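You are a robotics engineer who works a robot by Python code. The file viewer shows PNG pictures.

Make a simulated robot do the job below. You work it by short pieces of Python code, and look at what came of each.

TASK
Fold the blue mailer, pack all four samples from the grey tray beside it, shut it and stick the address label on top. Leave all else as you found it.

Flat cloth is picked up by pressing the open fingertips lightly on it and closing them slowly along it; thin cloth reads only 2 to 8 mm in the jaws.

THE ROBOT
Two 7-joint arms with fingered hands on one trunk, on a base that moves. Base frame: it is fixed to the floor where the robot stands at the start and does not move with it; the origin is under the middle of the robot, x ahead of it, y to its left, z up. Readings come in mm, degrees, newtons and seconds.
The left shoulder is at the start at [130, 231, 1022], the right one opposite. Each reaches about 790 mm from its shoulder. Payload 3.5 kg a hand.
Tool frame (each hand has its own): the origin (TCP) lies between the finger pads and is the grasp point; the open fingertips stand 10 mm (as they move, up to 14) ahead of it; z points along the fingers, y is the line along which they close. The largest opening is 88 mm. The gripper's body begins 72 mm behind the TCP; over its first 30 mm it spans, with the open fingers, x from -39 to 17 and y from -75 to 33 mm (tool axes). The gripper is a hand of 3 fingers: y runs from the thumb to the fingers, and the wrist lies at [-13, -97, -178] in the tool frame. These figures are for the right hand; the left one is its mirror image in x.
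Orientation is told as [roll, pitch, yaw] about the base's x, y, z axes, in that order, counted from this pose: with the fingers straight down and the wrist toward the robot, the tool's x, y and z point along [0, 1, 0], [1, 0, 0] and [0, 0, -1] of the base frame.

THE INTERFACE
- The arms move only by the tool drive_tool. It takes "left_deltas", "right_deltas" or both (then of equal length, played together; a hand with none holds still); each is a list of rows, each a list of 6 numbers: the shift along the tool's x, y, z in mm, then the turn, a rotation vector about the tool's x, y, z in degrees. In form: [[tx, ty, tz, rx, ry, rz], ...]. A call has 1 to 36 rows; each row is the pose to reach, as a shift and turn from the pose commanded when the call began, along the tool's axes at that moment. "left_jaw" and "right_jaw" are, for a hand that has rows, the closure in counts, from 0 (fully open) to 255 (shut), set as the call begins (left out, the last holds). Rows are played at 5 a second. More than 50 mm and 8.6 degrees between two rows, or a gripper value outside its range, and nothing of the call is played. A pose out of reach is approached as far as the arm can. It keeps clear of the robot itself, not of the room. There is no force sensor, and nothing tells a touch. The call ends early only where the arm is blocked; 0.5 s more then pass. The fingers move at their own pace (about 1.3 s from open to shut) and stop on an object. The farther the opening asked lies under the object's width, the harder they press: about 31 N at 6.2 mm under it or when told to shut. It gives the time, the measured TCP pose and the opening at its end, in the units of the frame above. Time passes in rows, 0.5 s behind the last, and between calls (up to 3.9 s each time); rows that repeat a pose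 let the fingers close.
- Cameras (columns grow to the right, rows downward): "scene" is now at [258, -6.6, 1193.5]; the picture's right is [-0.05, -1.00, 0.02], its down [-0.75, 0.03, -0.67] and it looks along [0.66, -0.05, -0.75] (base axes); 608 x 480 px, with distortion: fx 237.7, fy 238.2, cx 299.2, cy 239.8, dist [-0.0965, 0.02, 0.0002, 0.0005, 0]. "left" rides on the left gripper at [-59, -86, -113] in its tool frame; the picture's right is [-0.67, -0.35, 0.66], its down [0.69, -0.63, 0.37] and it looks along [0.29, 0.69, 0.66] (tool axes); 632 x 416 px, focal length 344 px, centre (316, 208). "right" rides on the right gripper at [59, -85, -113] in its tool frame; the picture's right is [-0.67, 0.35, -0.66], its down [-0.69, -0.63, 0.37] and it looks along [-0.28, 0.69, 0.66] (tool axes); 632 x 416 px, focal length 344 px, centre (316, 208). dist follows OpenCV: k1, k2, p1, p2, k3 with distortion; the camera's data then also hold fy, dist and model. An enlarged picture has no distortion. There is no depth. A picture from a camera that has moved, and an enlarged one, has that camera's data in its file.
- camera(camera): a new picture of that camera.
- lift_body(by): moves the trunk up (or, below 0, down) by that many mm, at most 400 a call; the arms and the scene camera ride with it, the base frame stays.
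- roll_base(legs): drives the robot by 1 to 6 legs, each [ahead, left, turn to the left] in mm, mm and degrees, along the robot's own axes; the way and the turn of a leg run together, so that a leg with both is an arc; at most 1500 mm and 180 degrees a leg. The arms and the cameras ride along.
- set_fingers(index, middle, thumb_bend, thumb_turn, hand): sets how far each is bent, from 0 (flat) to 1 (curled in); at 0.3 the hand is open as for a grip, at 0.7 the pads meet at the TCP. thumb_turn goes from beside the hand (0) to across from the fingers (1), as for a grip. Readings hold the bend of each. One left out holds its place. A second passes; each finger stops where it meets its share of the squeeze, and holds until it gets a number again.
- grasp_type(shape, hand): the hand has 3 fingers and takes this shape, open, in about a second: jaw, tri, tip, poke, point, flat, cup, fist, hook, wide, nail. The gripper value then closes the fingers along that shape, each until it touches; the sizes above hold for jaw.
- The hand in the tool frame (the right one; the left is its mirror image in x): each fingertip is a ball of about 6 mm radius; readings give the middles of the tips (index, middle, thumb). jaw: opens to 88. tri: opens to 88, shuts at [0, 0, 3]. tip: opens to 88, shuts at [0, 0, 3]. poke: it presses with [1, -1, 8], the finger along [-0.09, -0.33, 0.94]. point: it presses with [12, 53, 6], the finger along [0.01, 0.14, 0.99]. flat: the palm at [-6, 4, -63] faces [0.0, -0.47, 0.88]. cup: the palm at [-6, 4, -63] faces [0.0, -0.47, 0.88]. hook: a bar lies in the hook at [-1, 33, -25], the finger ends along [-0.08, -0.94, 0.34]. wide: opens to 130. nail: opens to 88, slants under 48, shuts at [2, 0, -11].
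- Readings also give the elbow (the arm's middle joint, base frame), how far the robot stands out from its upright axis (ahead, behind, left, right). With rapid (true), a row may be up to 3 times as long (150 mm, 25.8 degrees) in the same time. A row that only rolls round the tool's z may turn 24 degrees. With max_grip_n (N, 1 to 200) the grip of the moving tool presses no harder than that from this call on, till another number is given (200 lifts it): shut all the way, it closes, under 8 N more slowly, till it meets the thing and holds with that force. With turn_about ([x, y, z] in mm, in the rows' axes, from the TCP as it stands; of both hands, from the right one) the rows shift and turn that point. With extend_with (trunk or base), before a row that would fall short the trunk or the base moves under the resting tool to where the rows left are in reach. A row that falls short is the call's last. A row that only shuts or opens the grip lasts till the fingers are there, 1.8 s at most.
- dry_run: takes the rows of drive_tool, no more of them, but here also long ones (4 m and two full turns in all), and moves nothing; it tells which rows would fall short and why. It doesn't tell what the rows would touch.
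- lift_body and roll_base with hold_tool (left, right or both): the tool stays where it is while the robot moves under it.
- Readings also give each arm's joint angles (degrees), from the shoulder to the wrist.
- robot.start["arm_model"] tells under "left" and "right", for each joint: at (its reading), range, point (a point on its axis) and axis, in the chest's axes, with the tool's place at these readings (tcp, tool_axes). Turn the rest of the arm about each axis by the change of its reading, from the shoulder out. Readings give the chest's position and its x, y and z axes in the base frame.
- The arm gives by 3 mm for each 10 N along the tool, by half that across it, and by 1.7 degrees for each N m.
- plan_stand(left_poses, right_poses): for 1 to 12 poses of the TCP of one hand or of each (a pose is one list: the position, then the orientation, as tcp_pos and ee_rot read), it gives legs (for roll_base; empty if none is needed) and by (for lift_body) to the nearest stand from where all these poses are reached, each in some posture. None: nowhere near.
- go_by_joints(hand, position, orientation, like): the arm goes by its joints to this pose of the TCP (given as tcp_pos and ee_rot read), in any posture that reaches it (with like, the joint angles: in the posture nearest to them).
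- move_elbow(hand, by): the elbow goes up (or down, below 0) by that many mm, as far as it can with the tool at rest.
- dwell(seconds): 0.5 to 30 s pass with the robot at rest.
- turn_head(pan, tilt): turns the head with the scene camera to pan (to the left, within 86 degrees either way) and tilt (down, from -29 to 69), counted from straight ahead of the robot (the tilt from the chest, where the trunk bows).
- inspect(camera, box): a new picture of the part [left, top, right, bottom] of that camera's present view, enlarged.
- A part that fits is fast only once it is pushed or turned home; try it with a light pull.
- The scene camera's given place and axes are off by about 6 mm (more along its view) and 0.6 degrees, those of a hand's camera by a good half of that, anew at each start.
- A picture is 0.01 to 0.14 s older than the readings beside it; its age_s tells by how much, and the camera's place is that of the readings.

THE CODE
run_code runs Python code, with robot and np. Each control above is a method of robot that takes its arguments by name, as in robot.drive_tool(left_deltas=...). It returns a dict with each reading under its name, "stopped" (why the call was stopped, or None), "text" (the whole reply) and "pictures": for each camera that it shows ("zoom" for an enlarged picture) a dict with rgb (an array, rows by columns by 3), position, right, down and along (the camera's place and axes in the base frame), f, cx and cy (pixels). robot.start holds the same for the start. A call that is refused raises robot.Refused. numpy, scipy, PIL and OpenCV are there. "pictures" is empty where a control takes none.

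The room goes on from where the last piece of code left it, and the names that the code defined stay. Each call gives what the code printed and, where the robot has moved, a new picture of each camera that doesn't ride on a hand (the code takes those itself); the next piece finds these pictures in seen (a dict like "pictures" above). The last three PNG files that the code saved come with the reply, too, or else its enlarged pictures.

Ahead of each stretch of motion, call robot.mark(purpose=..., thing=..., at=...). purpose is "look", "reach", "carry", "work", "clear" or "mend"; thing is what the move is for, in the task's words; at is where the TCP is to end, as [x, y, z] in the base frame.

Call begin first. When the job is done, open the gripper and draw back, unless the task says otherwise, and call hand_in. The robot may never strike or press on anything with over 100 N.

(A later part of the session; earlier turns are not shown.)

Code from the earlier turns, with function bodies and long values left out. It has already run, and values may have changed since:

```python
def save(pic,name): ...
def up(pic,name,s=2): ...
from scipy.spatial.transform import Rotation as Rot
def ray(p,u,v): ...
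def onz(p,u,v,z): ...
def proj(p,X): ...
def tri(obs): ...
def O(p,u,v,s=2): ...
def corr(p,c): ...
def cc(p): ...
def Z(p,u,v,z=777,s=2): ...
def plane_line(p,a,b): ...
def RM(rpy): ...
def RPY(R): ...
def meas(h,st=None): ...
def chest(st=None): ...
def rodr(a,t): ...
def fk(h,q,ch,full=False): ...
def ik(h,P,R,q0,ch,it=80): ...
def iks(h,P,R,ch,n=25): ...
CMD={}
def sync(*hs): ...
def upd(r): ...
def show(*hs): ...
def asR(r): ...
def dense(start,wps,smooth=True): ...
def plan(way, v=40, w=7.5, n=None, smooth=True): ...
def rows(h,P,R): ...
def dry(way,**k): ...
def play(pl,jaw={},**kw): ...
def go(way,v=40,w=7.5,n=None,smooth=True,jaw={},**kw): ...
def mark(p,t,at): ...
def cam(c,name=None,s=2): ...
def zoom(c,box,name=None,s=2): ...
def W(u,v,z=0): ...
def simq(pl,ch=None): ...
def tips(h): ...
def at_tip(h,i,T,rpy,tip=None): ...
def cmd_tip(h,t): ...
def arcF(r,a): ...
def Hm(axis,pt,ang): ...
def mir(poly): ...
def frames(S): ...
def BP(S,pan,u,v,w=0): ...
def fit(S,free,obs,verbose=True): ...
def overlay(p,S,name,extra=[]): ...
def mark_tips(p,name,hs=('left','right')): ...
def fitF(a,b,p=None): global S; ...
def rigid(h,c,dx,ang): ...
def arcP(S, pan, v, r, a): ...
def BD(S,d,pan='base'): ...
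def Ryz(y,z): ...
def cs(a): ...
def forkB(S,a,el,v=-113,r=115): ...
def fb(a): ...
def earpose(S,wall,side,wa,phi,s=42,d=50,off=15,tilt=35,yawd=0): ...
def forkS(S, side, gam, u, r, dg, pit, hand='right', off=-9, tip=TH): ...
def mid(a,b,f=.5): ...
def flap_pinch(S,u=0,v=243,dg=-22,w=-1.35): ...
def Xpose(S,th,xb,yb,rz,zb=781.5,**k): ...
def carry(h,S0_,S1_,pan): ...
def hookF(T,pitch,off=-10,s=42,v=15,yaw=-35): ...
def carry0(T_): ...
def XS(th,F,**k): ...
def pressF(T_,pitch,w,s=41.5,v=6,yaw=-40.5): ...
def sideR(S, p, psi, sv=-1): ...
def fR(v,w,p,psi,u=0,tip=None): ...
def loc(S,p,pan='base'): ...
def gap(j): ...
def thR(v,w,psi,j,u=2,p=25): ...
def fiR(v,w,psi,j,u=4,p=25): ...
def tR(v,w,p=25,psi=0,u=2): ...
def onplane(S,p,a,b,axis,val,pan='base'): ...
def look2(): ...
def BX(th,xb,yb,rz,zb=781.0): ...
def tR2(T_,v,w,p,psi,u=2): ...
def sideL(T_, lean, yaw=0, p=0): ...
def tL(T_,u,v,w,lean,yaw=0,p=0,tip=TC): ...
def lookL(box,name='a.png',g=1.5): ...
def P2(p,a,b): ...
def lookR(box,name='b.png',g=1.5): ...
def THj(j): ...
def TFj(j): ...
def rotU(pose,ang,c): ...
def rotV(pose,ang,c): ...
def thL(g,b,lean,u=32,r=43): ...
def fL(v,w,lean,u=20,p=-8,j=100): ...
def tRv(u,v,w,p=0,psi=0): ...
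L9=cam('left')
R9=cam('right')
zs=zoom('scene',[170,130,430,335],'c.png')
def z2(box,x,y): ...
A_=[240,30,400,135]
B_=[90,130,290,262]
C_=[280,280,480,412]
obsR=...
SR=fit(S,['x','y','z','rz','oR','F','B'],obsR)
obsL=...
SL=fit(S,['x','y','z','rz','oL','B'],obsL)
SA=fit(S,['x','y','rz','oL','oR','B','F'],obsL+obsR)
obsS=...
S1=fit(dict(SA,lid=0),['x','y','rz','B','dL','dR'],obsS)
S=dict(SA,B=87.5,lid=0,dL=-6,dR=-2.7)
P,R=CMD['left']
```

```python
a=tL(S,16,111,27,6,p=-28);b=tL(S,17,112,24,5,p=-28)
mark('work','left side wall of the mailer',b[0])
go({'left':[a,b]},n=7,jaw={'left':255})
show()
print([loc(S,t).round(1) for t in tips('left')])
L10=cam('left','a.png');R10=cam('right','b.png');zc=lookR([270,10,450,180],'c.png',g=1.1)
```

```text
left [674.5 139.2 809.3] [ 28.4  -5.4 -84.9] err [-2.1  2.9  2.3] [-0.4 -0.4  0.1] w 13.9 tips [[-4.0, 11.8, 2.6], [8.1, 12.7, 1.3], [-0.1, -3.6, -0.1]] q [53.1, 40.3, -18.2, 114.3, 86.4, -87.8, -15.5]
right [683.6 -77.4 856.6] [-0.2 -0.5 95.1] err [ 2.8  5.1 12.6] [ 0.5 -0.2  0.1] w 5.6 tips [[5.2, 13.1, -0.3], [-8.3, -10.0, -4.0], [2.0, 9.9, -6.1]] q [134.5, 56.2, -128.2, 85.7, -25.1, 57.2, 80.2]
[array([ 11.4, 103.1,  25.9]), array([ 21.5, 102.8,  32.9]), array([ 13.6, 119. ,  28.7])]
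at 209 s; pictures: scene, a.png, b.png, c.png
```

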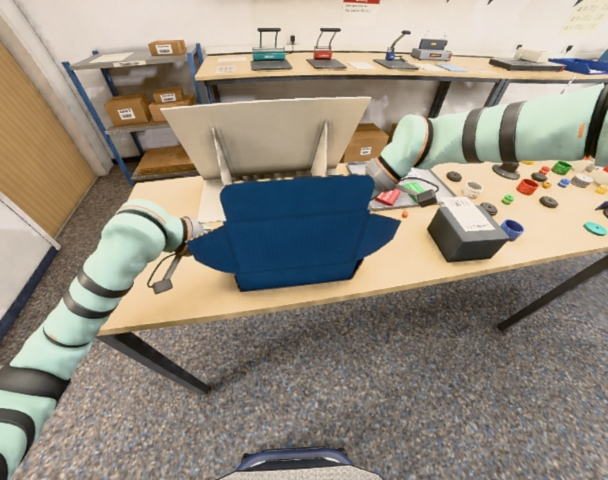

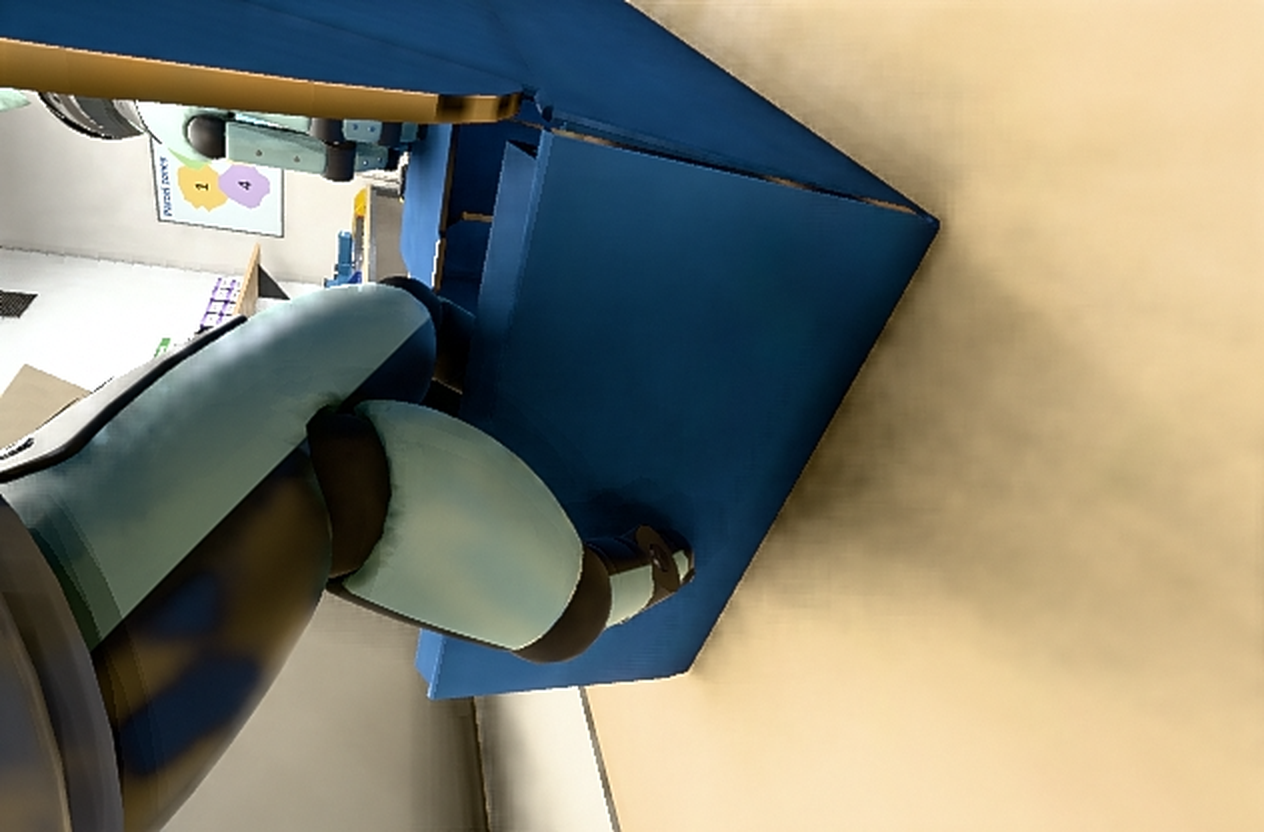

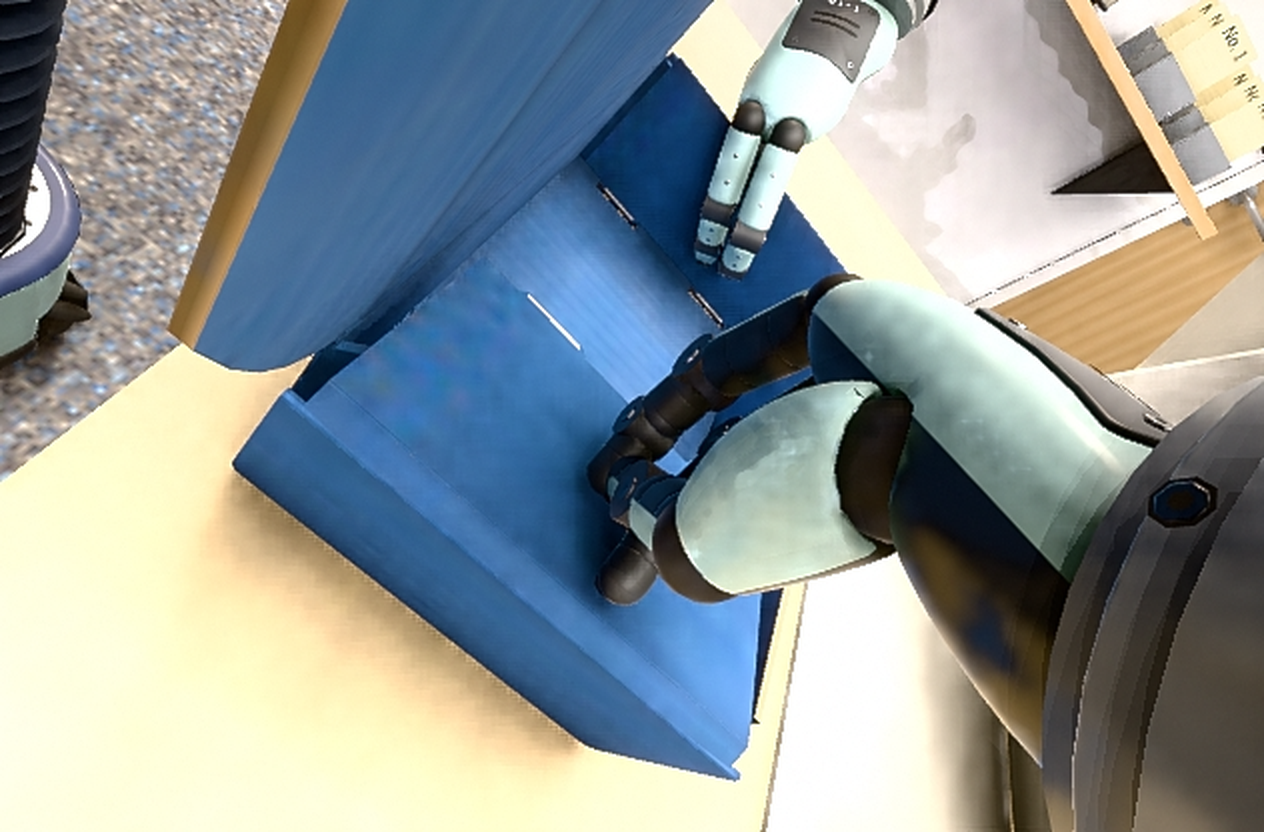

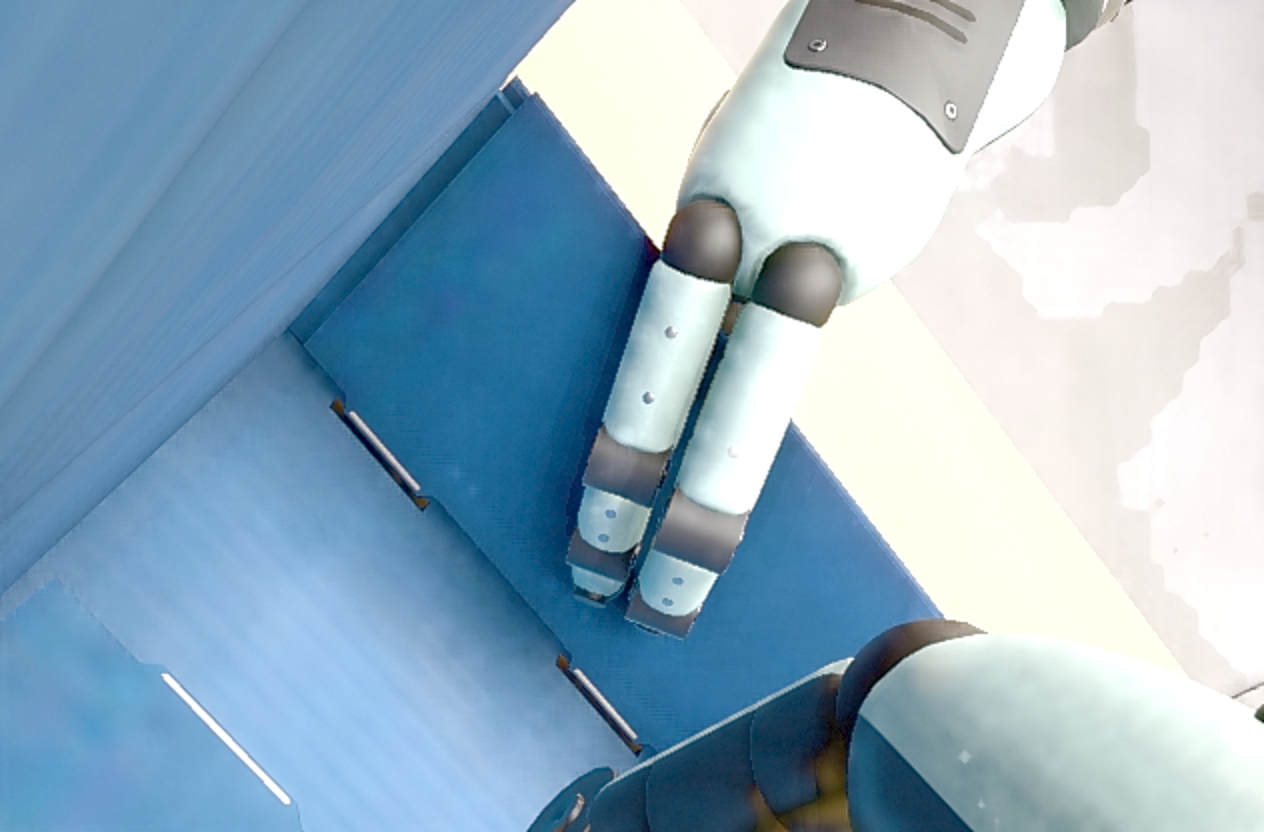

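```python
a=tL(S,19,113,10,1,p=-28)
mark('work','left side wall of the mailer',a[0])
go({'left':[a]},n=5)
show()
print([loc(S,t).round(1) for t in tips('left')])
L11=cam('left','a.png');zb=lookR([300,80,380,170],'b.png',g=1.1);zc=lookR([270,10,450,180],'c.png',g=1.1)
```

```text
left [675.2 139.1 803.5] [ 28.6  -1.8 -85. ] err [-3.3  1.8 10.4] [-0.7 -0.7 -0. ] w 13.3 tips [[-6.6, 11.3, 2.6], [9.6, 12.0, 0.7], [1.9, -3.6, -0.3]] q [54.9, 40.6, -20.6, 113.3, 85.6, -89.8, -14.2]
right [683.2 -77.6 856.7] [-0.4 -0.5 94.8] err [ 2.4  4.9 12.7] [ 0.5 -0.4 -0.2] w 5.6 tips [[5.2, 13.1, -0.3], [-8.3, -10.0, -4.0], [2.0, 9.9, -6.1]] q [134.1, 55.9, -128.1, 85.0, -25.0, 57.3, 80.0]
[array([  9.8, 103.6,  18. ]), array([ 23.2, 103.2,  27.5]), array([ 15.9, 118.9,  24.2])]
at 211 s; pictures: scene, a.png, b.png, c.png
```

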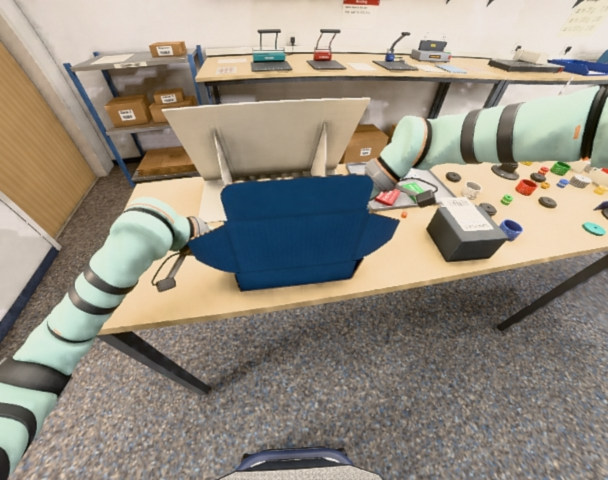

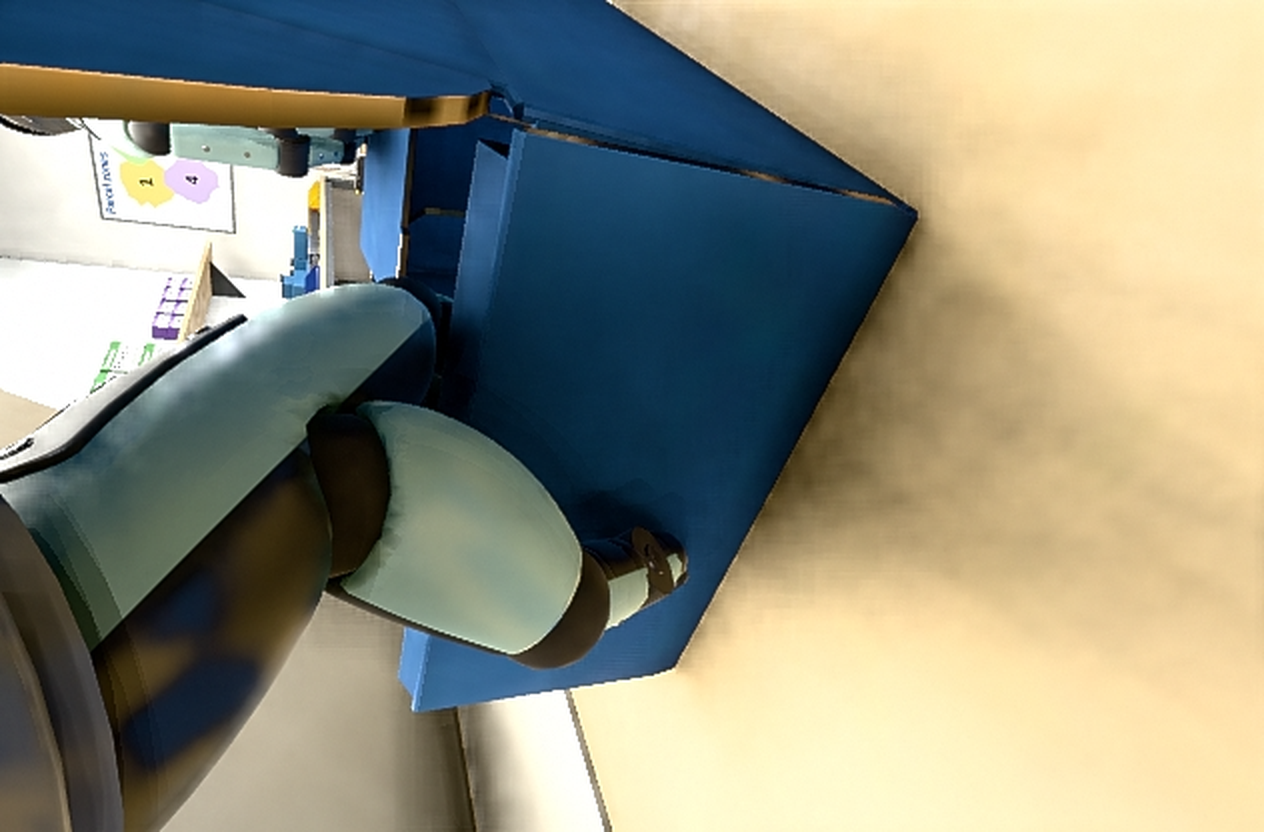

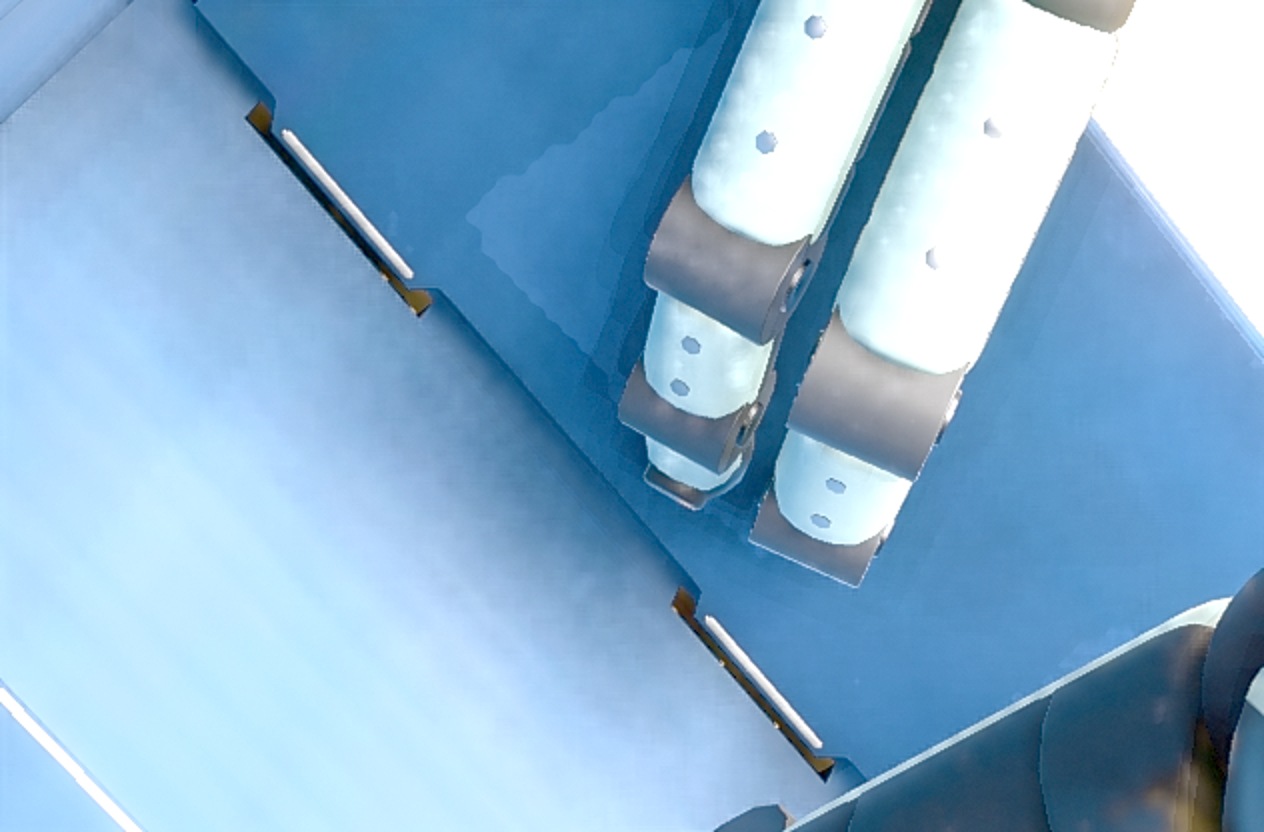

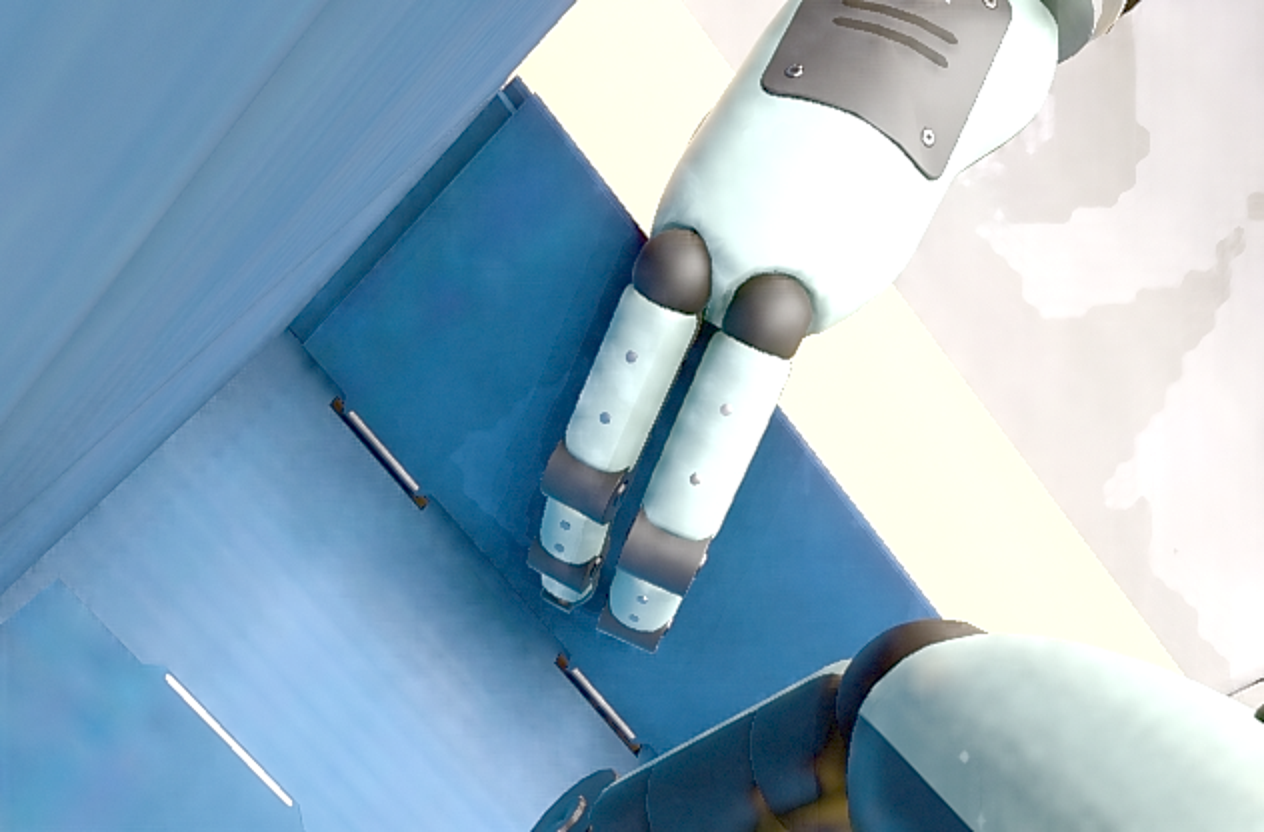

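```python
za=lookL([170,120,310,212],'a.png',g=2.0)
zb=lookL([210,30,310,96],'b.png',g=1.6)
zc=lookL([180,290,280,356],'c.png',g=1.3)
```

```text
at 211 s; pictures: a.png, b.png, c.png
```

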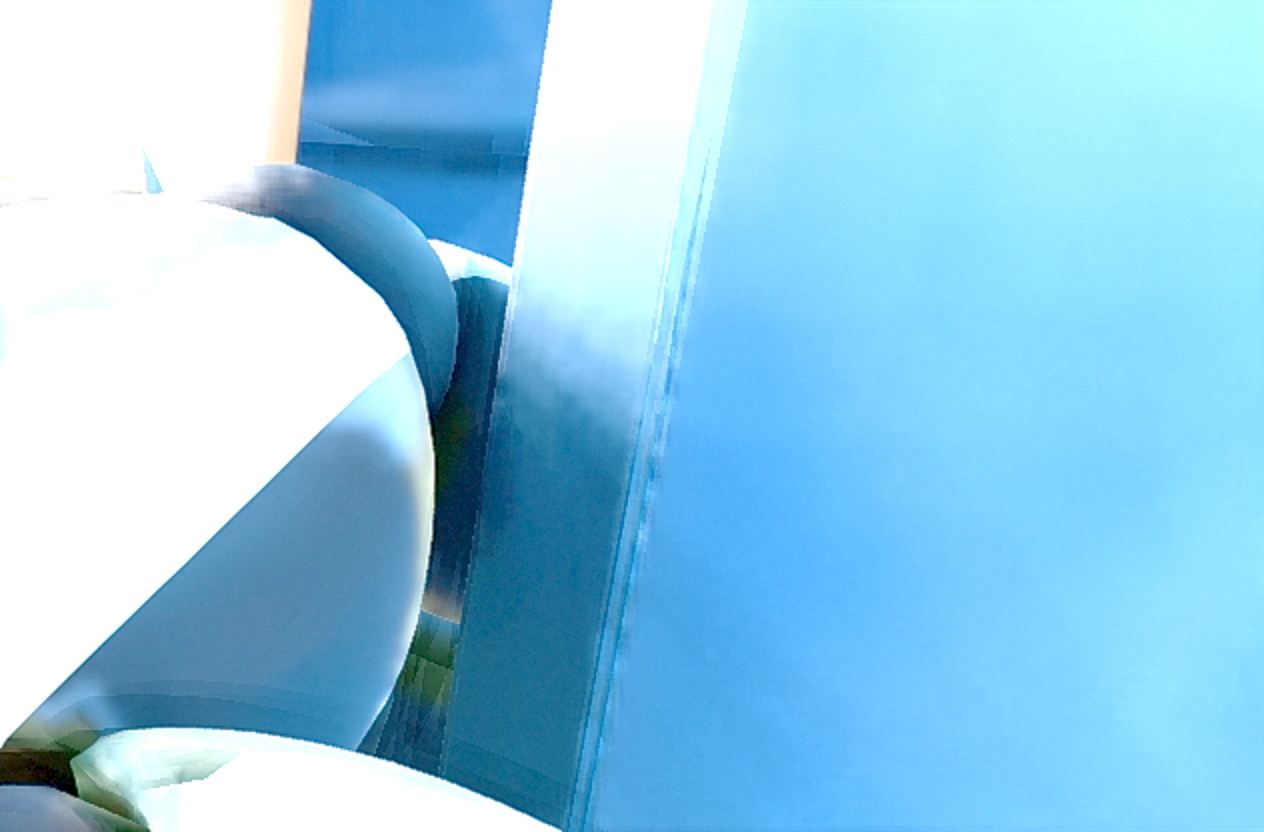

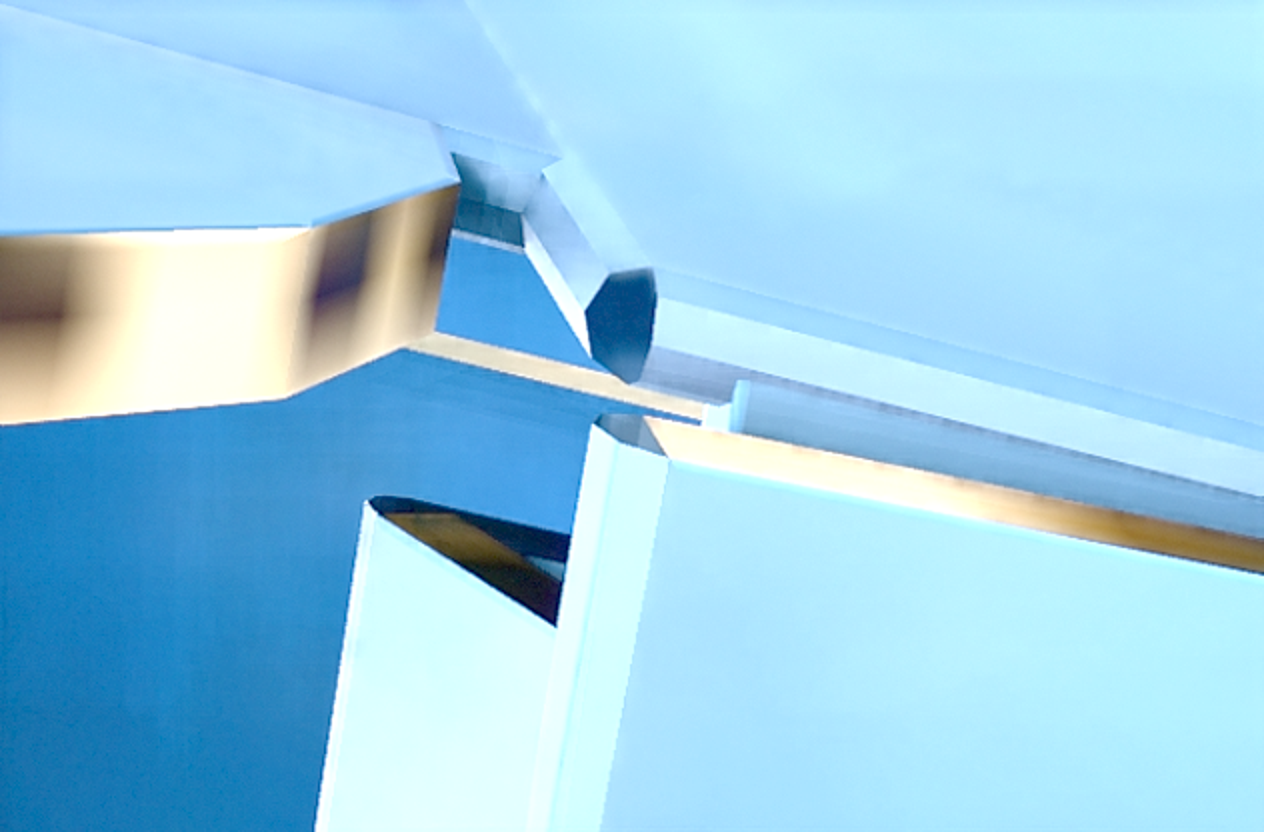

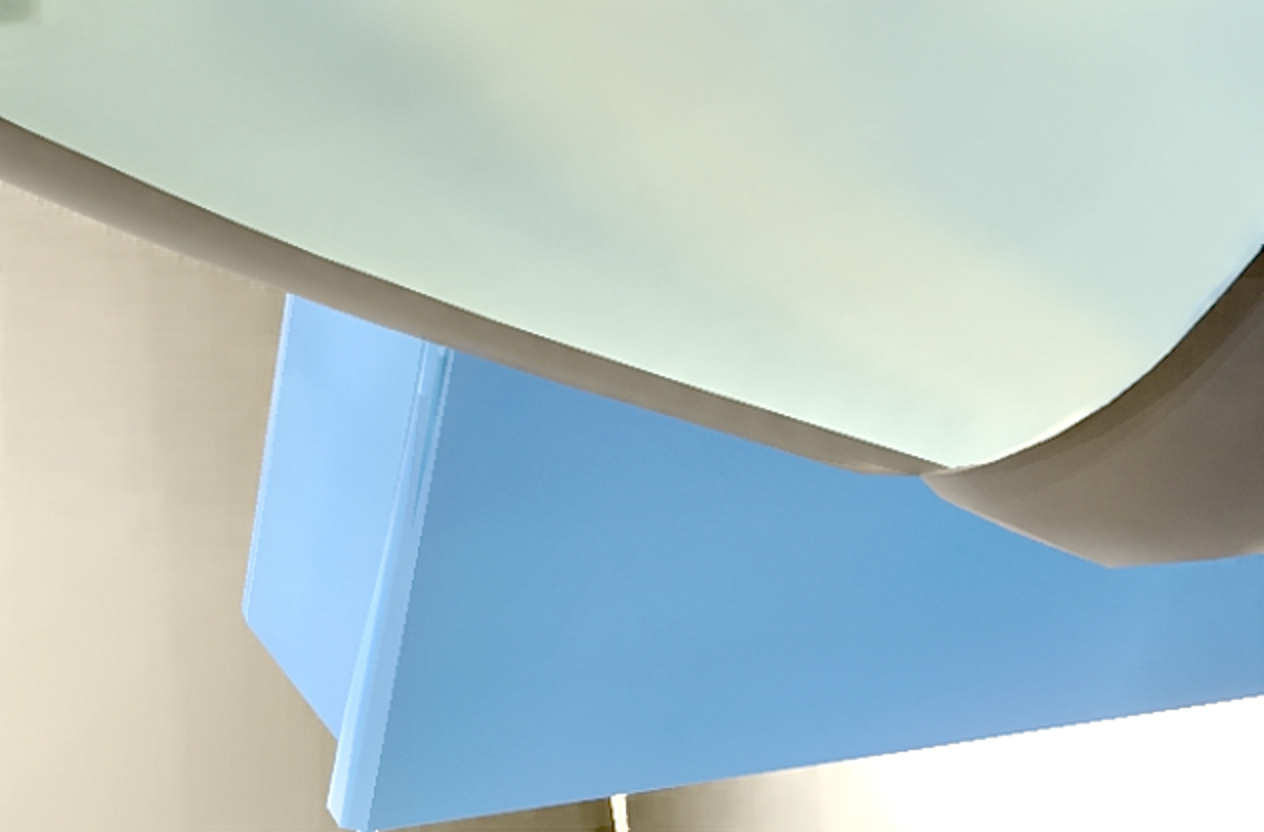

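```python
a=tL(S,21,113,3,1,p=-32)
mark('work','left side wall of the mailer',a[0])
go({'left':[a]},n=4,jaw={'left':255},max_grip_n=20)
show()
print([loc(S,t).round(1) for t in tips('left')])
za=lookL([170,20,330,212],'a.png',g=1.6);zb=lookR([300,80,380,170],'b.png',g=1.1);zc=lookR([270,10,450,180],'c.png',g=1.1)
```

```text
left [674.6 138.6 798.1] [ 31.7  -1.4 -84.8] err [-5.7  1.2 12. ] [-0.4  0.3  0.1] w 14.6 tips [[-3.7, 10.5, 1.1], [9.6, 12.0, 0.7], [3.4, -5.1, 0.0]] q [52.5, 38.8, -20.0, 114.8, 80.7, -88.8, -16.2]
right [683.1 -77.9 856.8] [-0.4 -0.5 94.8] err [ 2.3  4.6 12.8] [ 0.5 -0.4 -0.2] w 5.5 tips [[5.2, 13.1, -0.3], [-7.7, -9.8, -2.8], [1.7, 10.6, -5.6]] q [134.0, 55.8, -128.1, 84.9, -25.0, 57.3, 79.9]
[array([ 11.2, 104.1,  15. ]), array([ 22.4, 102.8,  22.5]), array([ 16.7, 119.9,  19.4])]
at 212 s; pictures: scene, a.png, b.png, c.png
```

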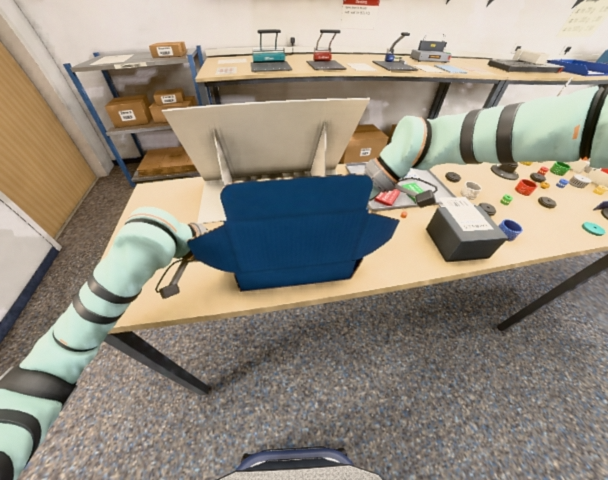

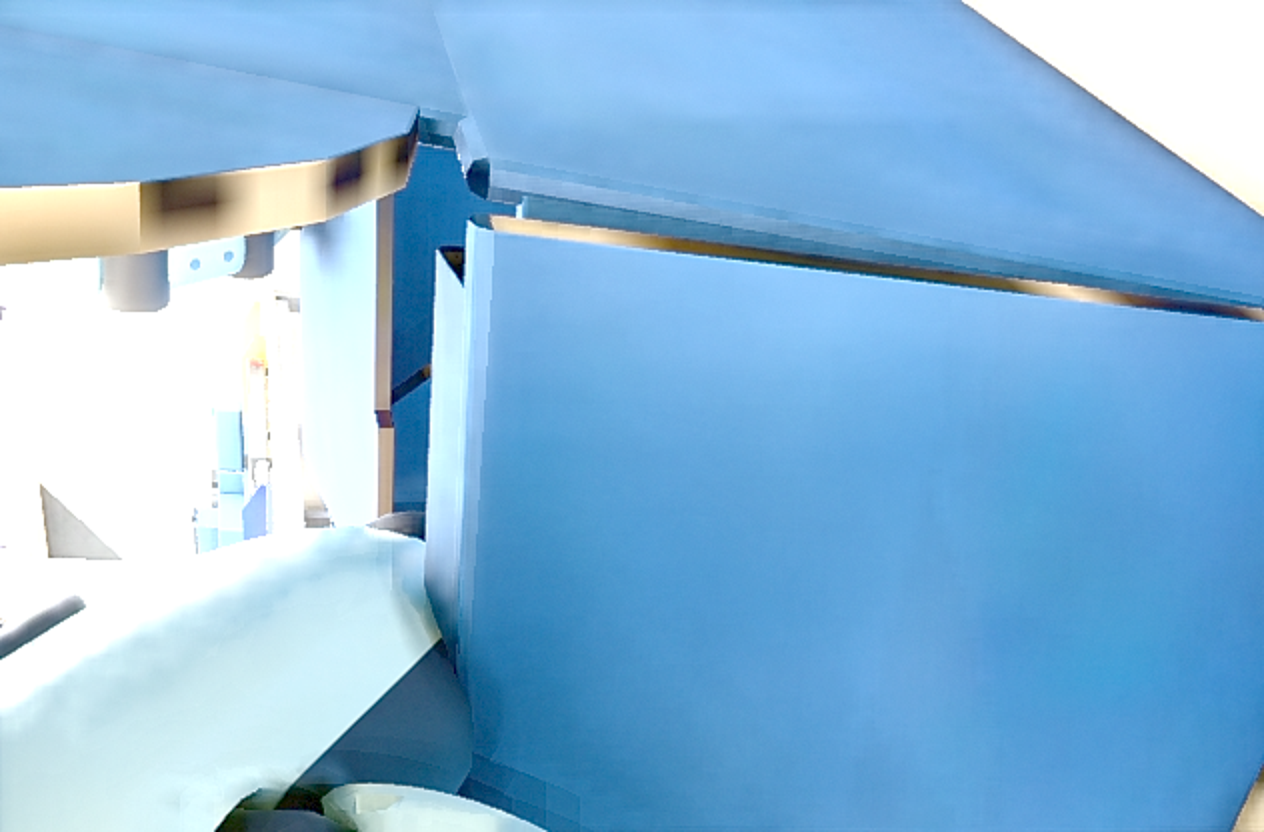

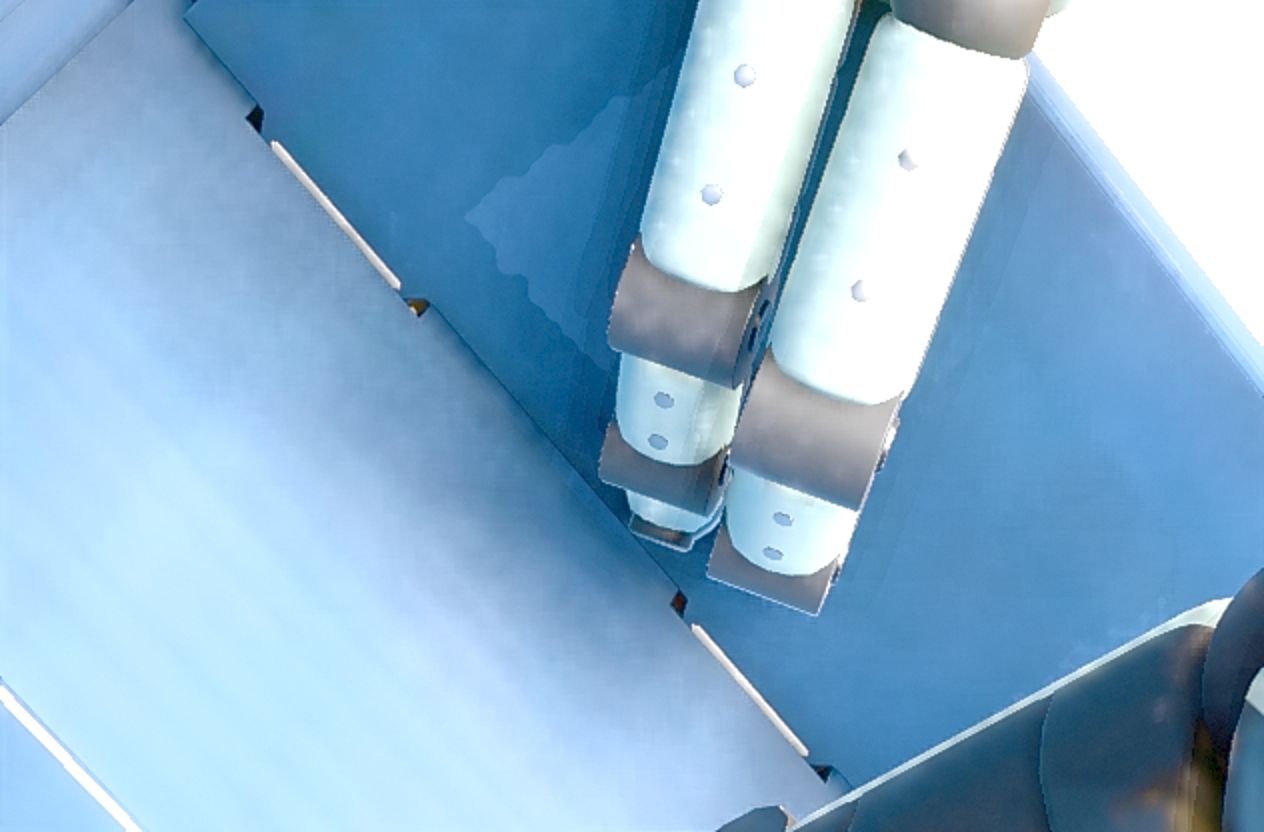

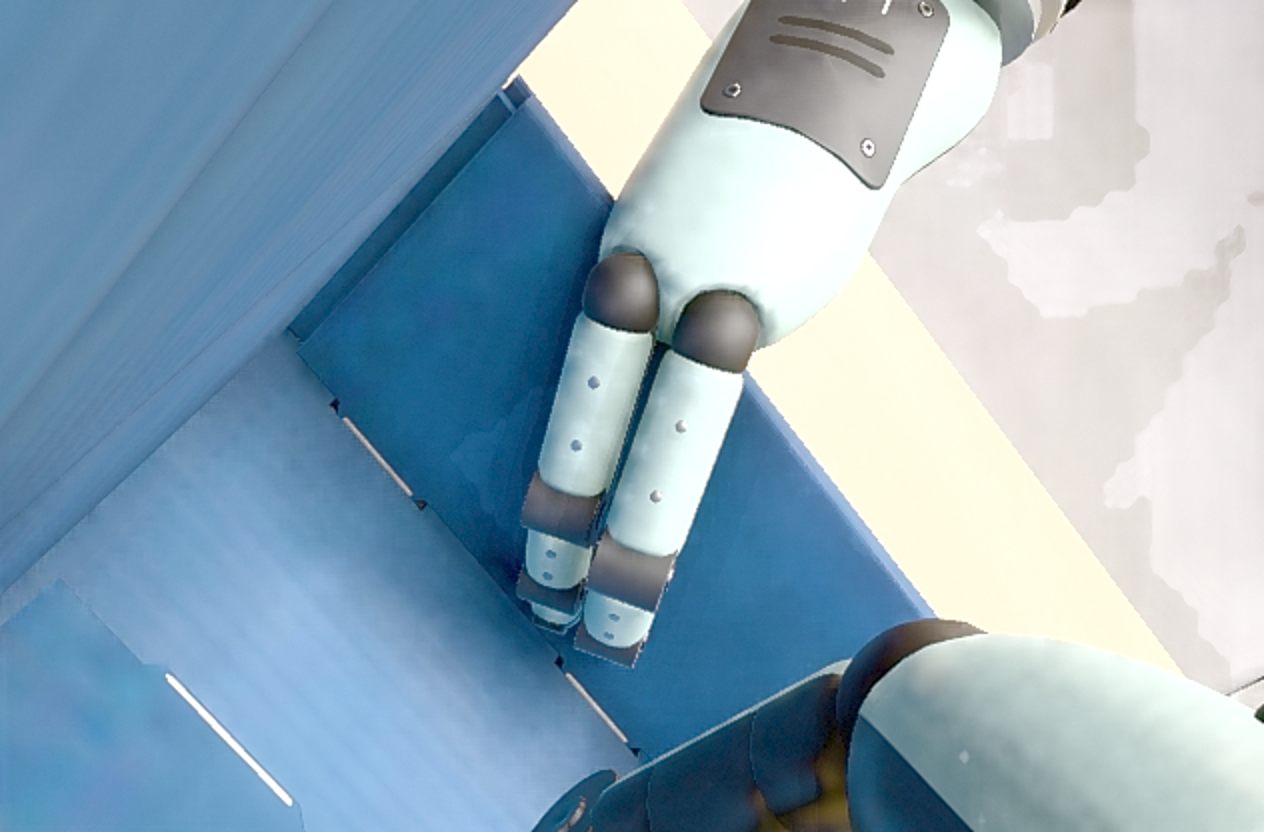

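```python
a=tL(S,21,113,-3.5,1,p=-32)
go({'left':[a]},n=2)
show('left')
za=lookL([170,20,330,212],'a.png',g=1.6);zb=lookR([300,80,380,170],'b.png',g=1.1)
```

```text
left [675.5 137.7 796.6] [ 31.3  -1.5 -84.5] err [-4.8  0.3 16.9] [-0.6  0.7  0.4] w 14.2 tips [[-3.7, 10.5, 1.1], [9.6, 12.0, 0.7], [4.4, -5.1, -0.6]] q [52.5, 38.7, -20.2, 114.4, 80.7, -88.7, -16.2]
at 213 s; pictures: scene, a.png, b.png
```

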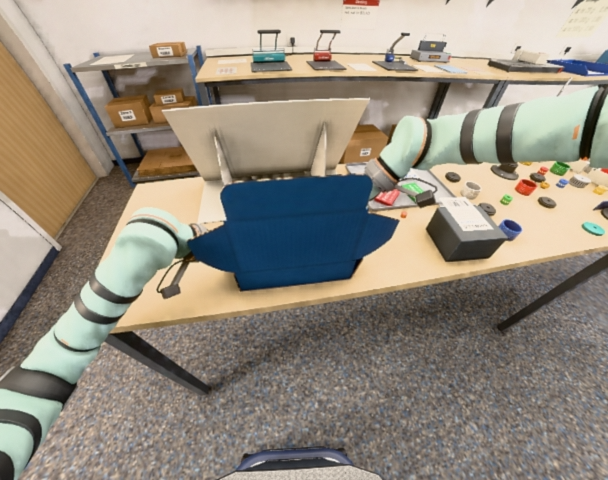

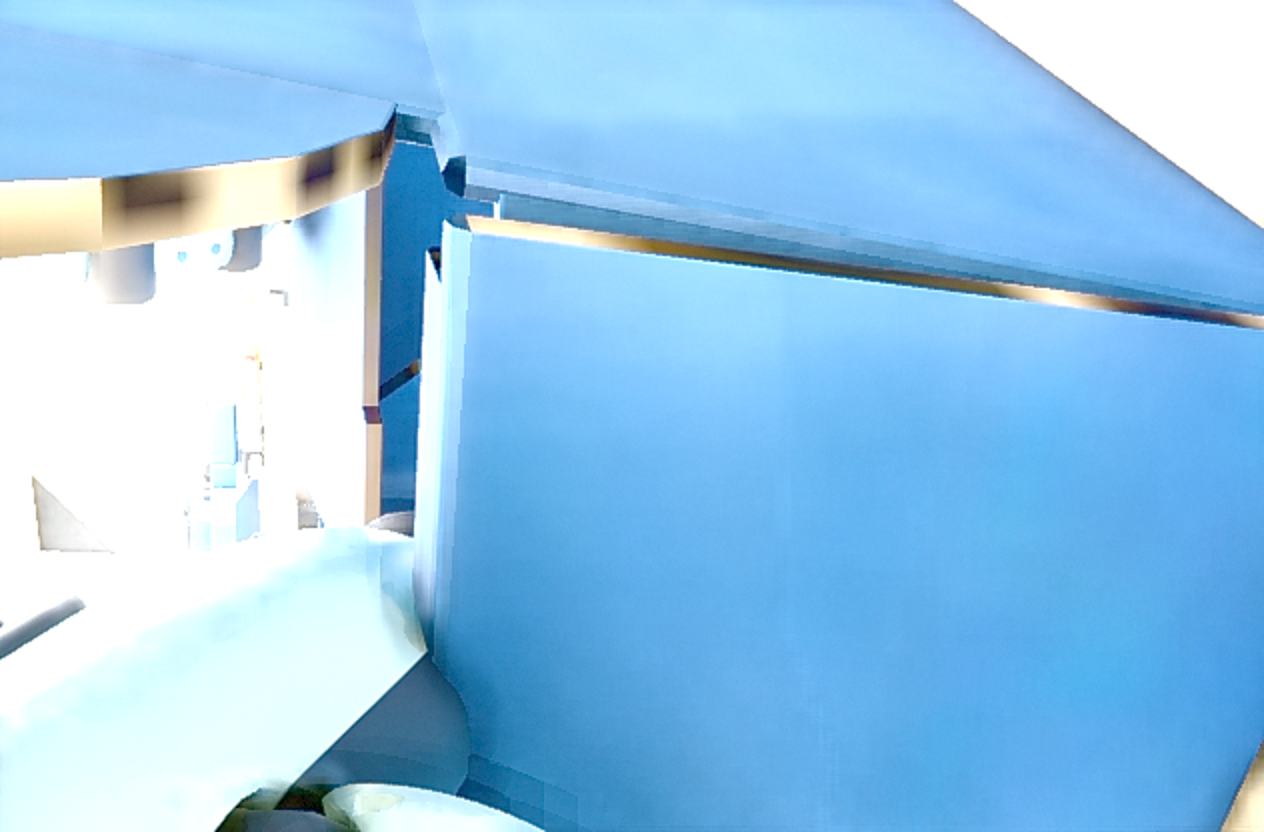

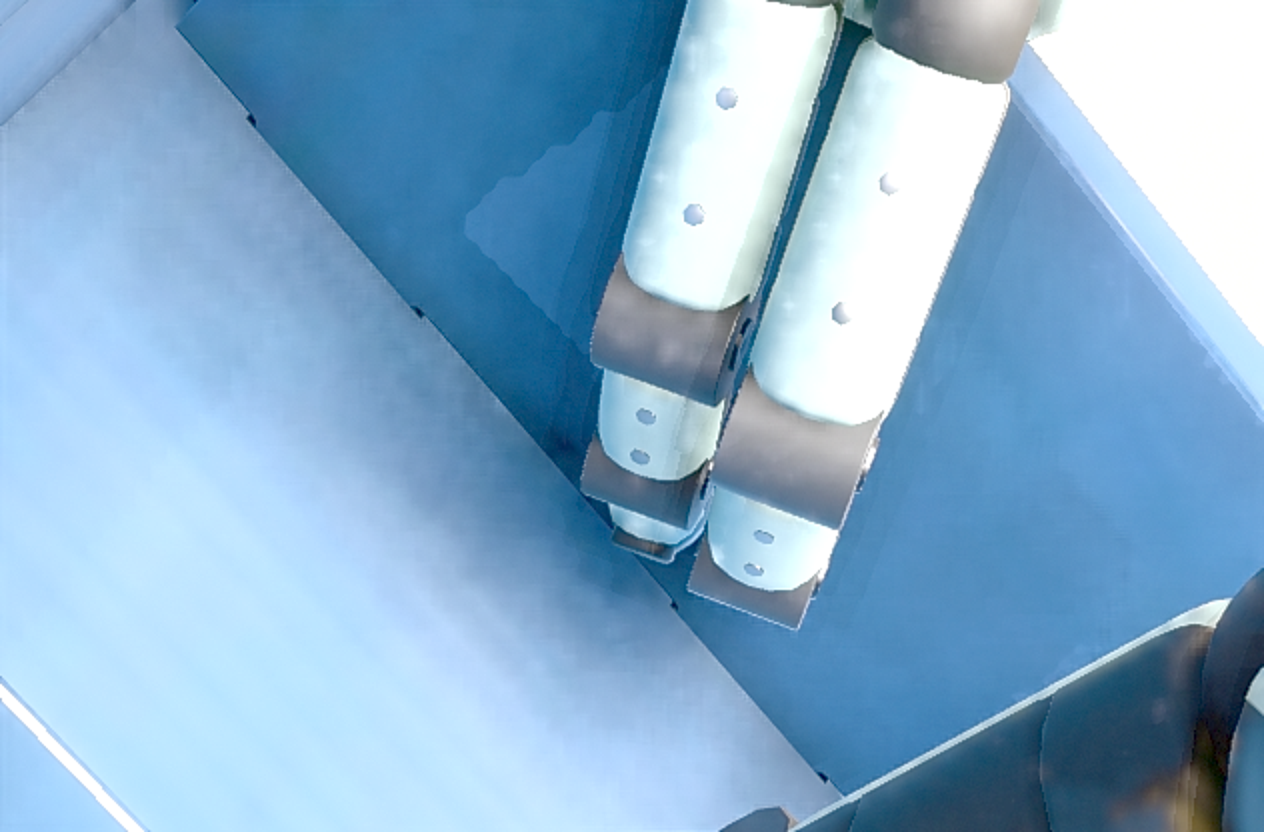

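```python
j=125
pth=[thR(-150,88,8,j,u=4,p=0),thR(-164,80,18,j,u=6,p=-2),thR(-157,58,28,j,u=9,p=-5),thR(-128,54,26,j,u=12,p=-10),thR(-125,44,20,j,u=14,p=-15),thR(-124,31,14,j,u=15,p=-21)]
lf=tL(S,21,113,3,1,p=-32)
print([loc(S,p[0]).round(0) for p in pth])
dry({'right':pth})
```

```text
[array([   4., -118.,   95.]), array([   6., -134.,   92.]), array([   9., -130.,   76.]), array([  12., -100.,   70.]), array([ 13., -96.,  57.]), array([ 14., -93.,  41.])]
7 rows: every row is in reach
right fingertips at the last pose, as now bent (base frame): [[689.0, -55.0, 824.0], [702.0, -78.0, 826.0], [690.0, -58.0, 830.0]]
at 213 s; pictures: scene
```

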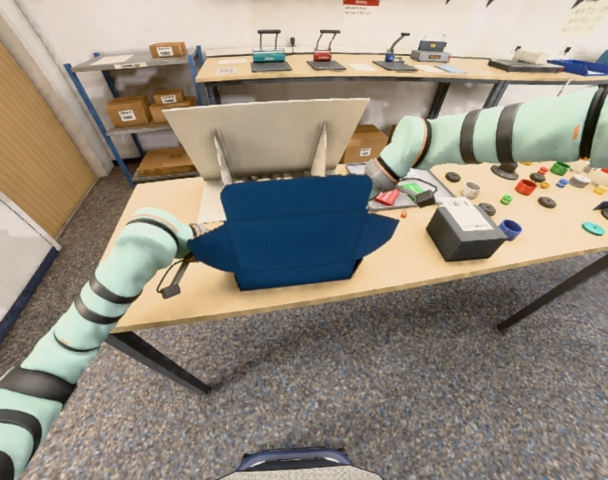

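```python
mark('work','right side wall of the mailer',pth[4][0])
go({'right':pth[:5],'left':[lf]*5},v=14,w=4,jaw={'right':125})
show()
print([loc(S,t).round(1) for t in tips('right')])
R12=cam('right','b.png');za=lookL([120,20,280,150],'a.png',g=1.3)
```

```text
left [677.5 137.1 794.9] [ 31.4  -0.9 -84.7] err [-2.8 -0.3  8.8] [0.  0.6 0.2] w 12.9 tips [[-4.3, 9.8, 1.0], [8.5, 10.7, 1.1], [2.7, -6.7, 2.3]] q [52.5, 38.9, -20.2, 114.0, 80.8, -88.5, -16.9]
right [693.9 -79.8 850.8] [-16.  -17.4  94.1] err [  1.4 -11.1  13.3] [-2.5 -1.2 -1.3] w 47.4 tips [[5.7, 28.0, 3.7], [-10.0, 28.0, 2.9], [-7.3, -36.4, 2.5]] q [121.9, 68.7, -116.1, 95.4, -10.8, 37.6, 63.8]
[array([  9.7, -78.1,  74.4]), array([ 24.7, -79.9,  79.3]), array([  21. , -141.8,   59.5])]
at 217 s; pictures: scene, b.png, a.png
```

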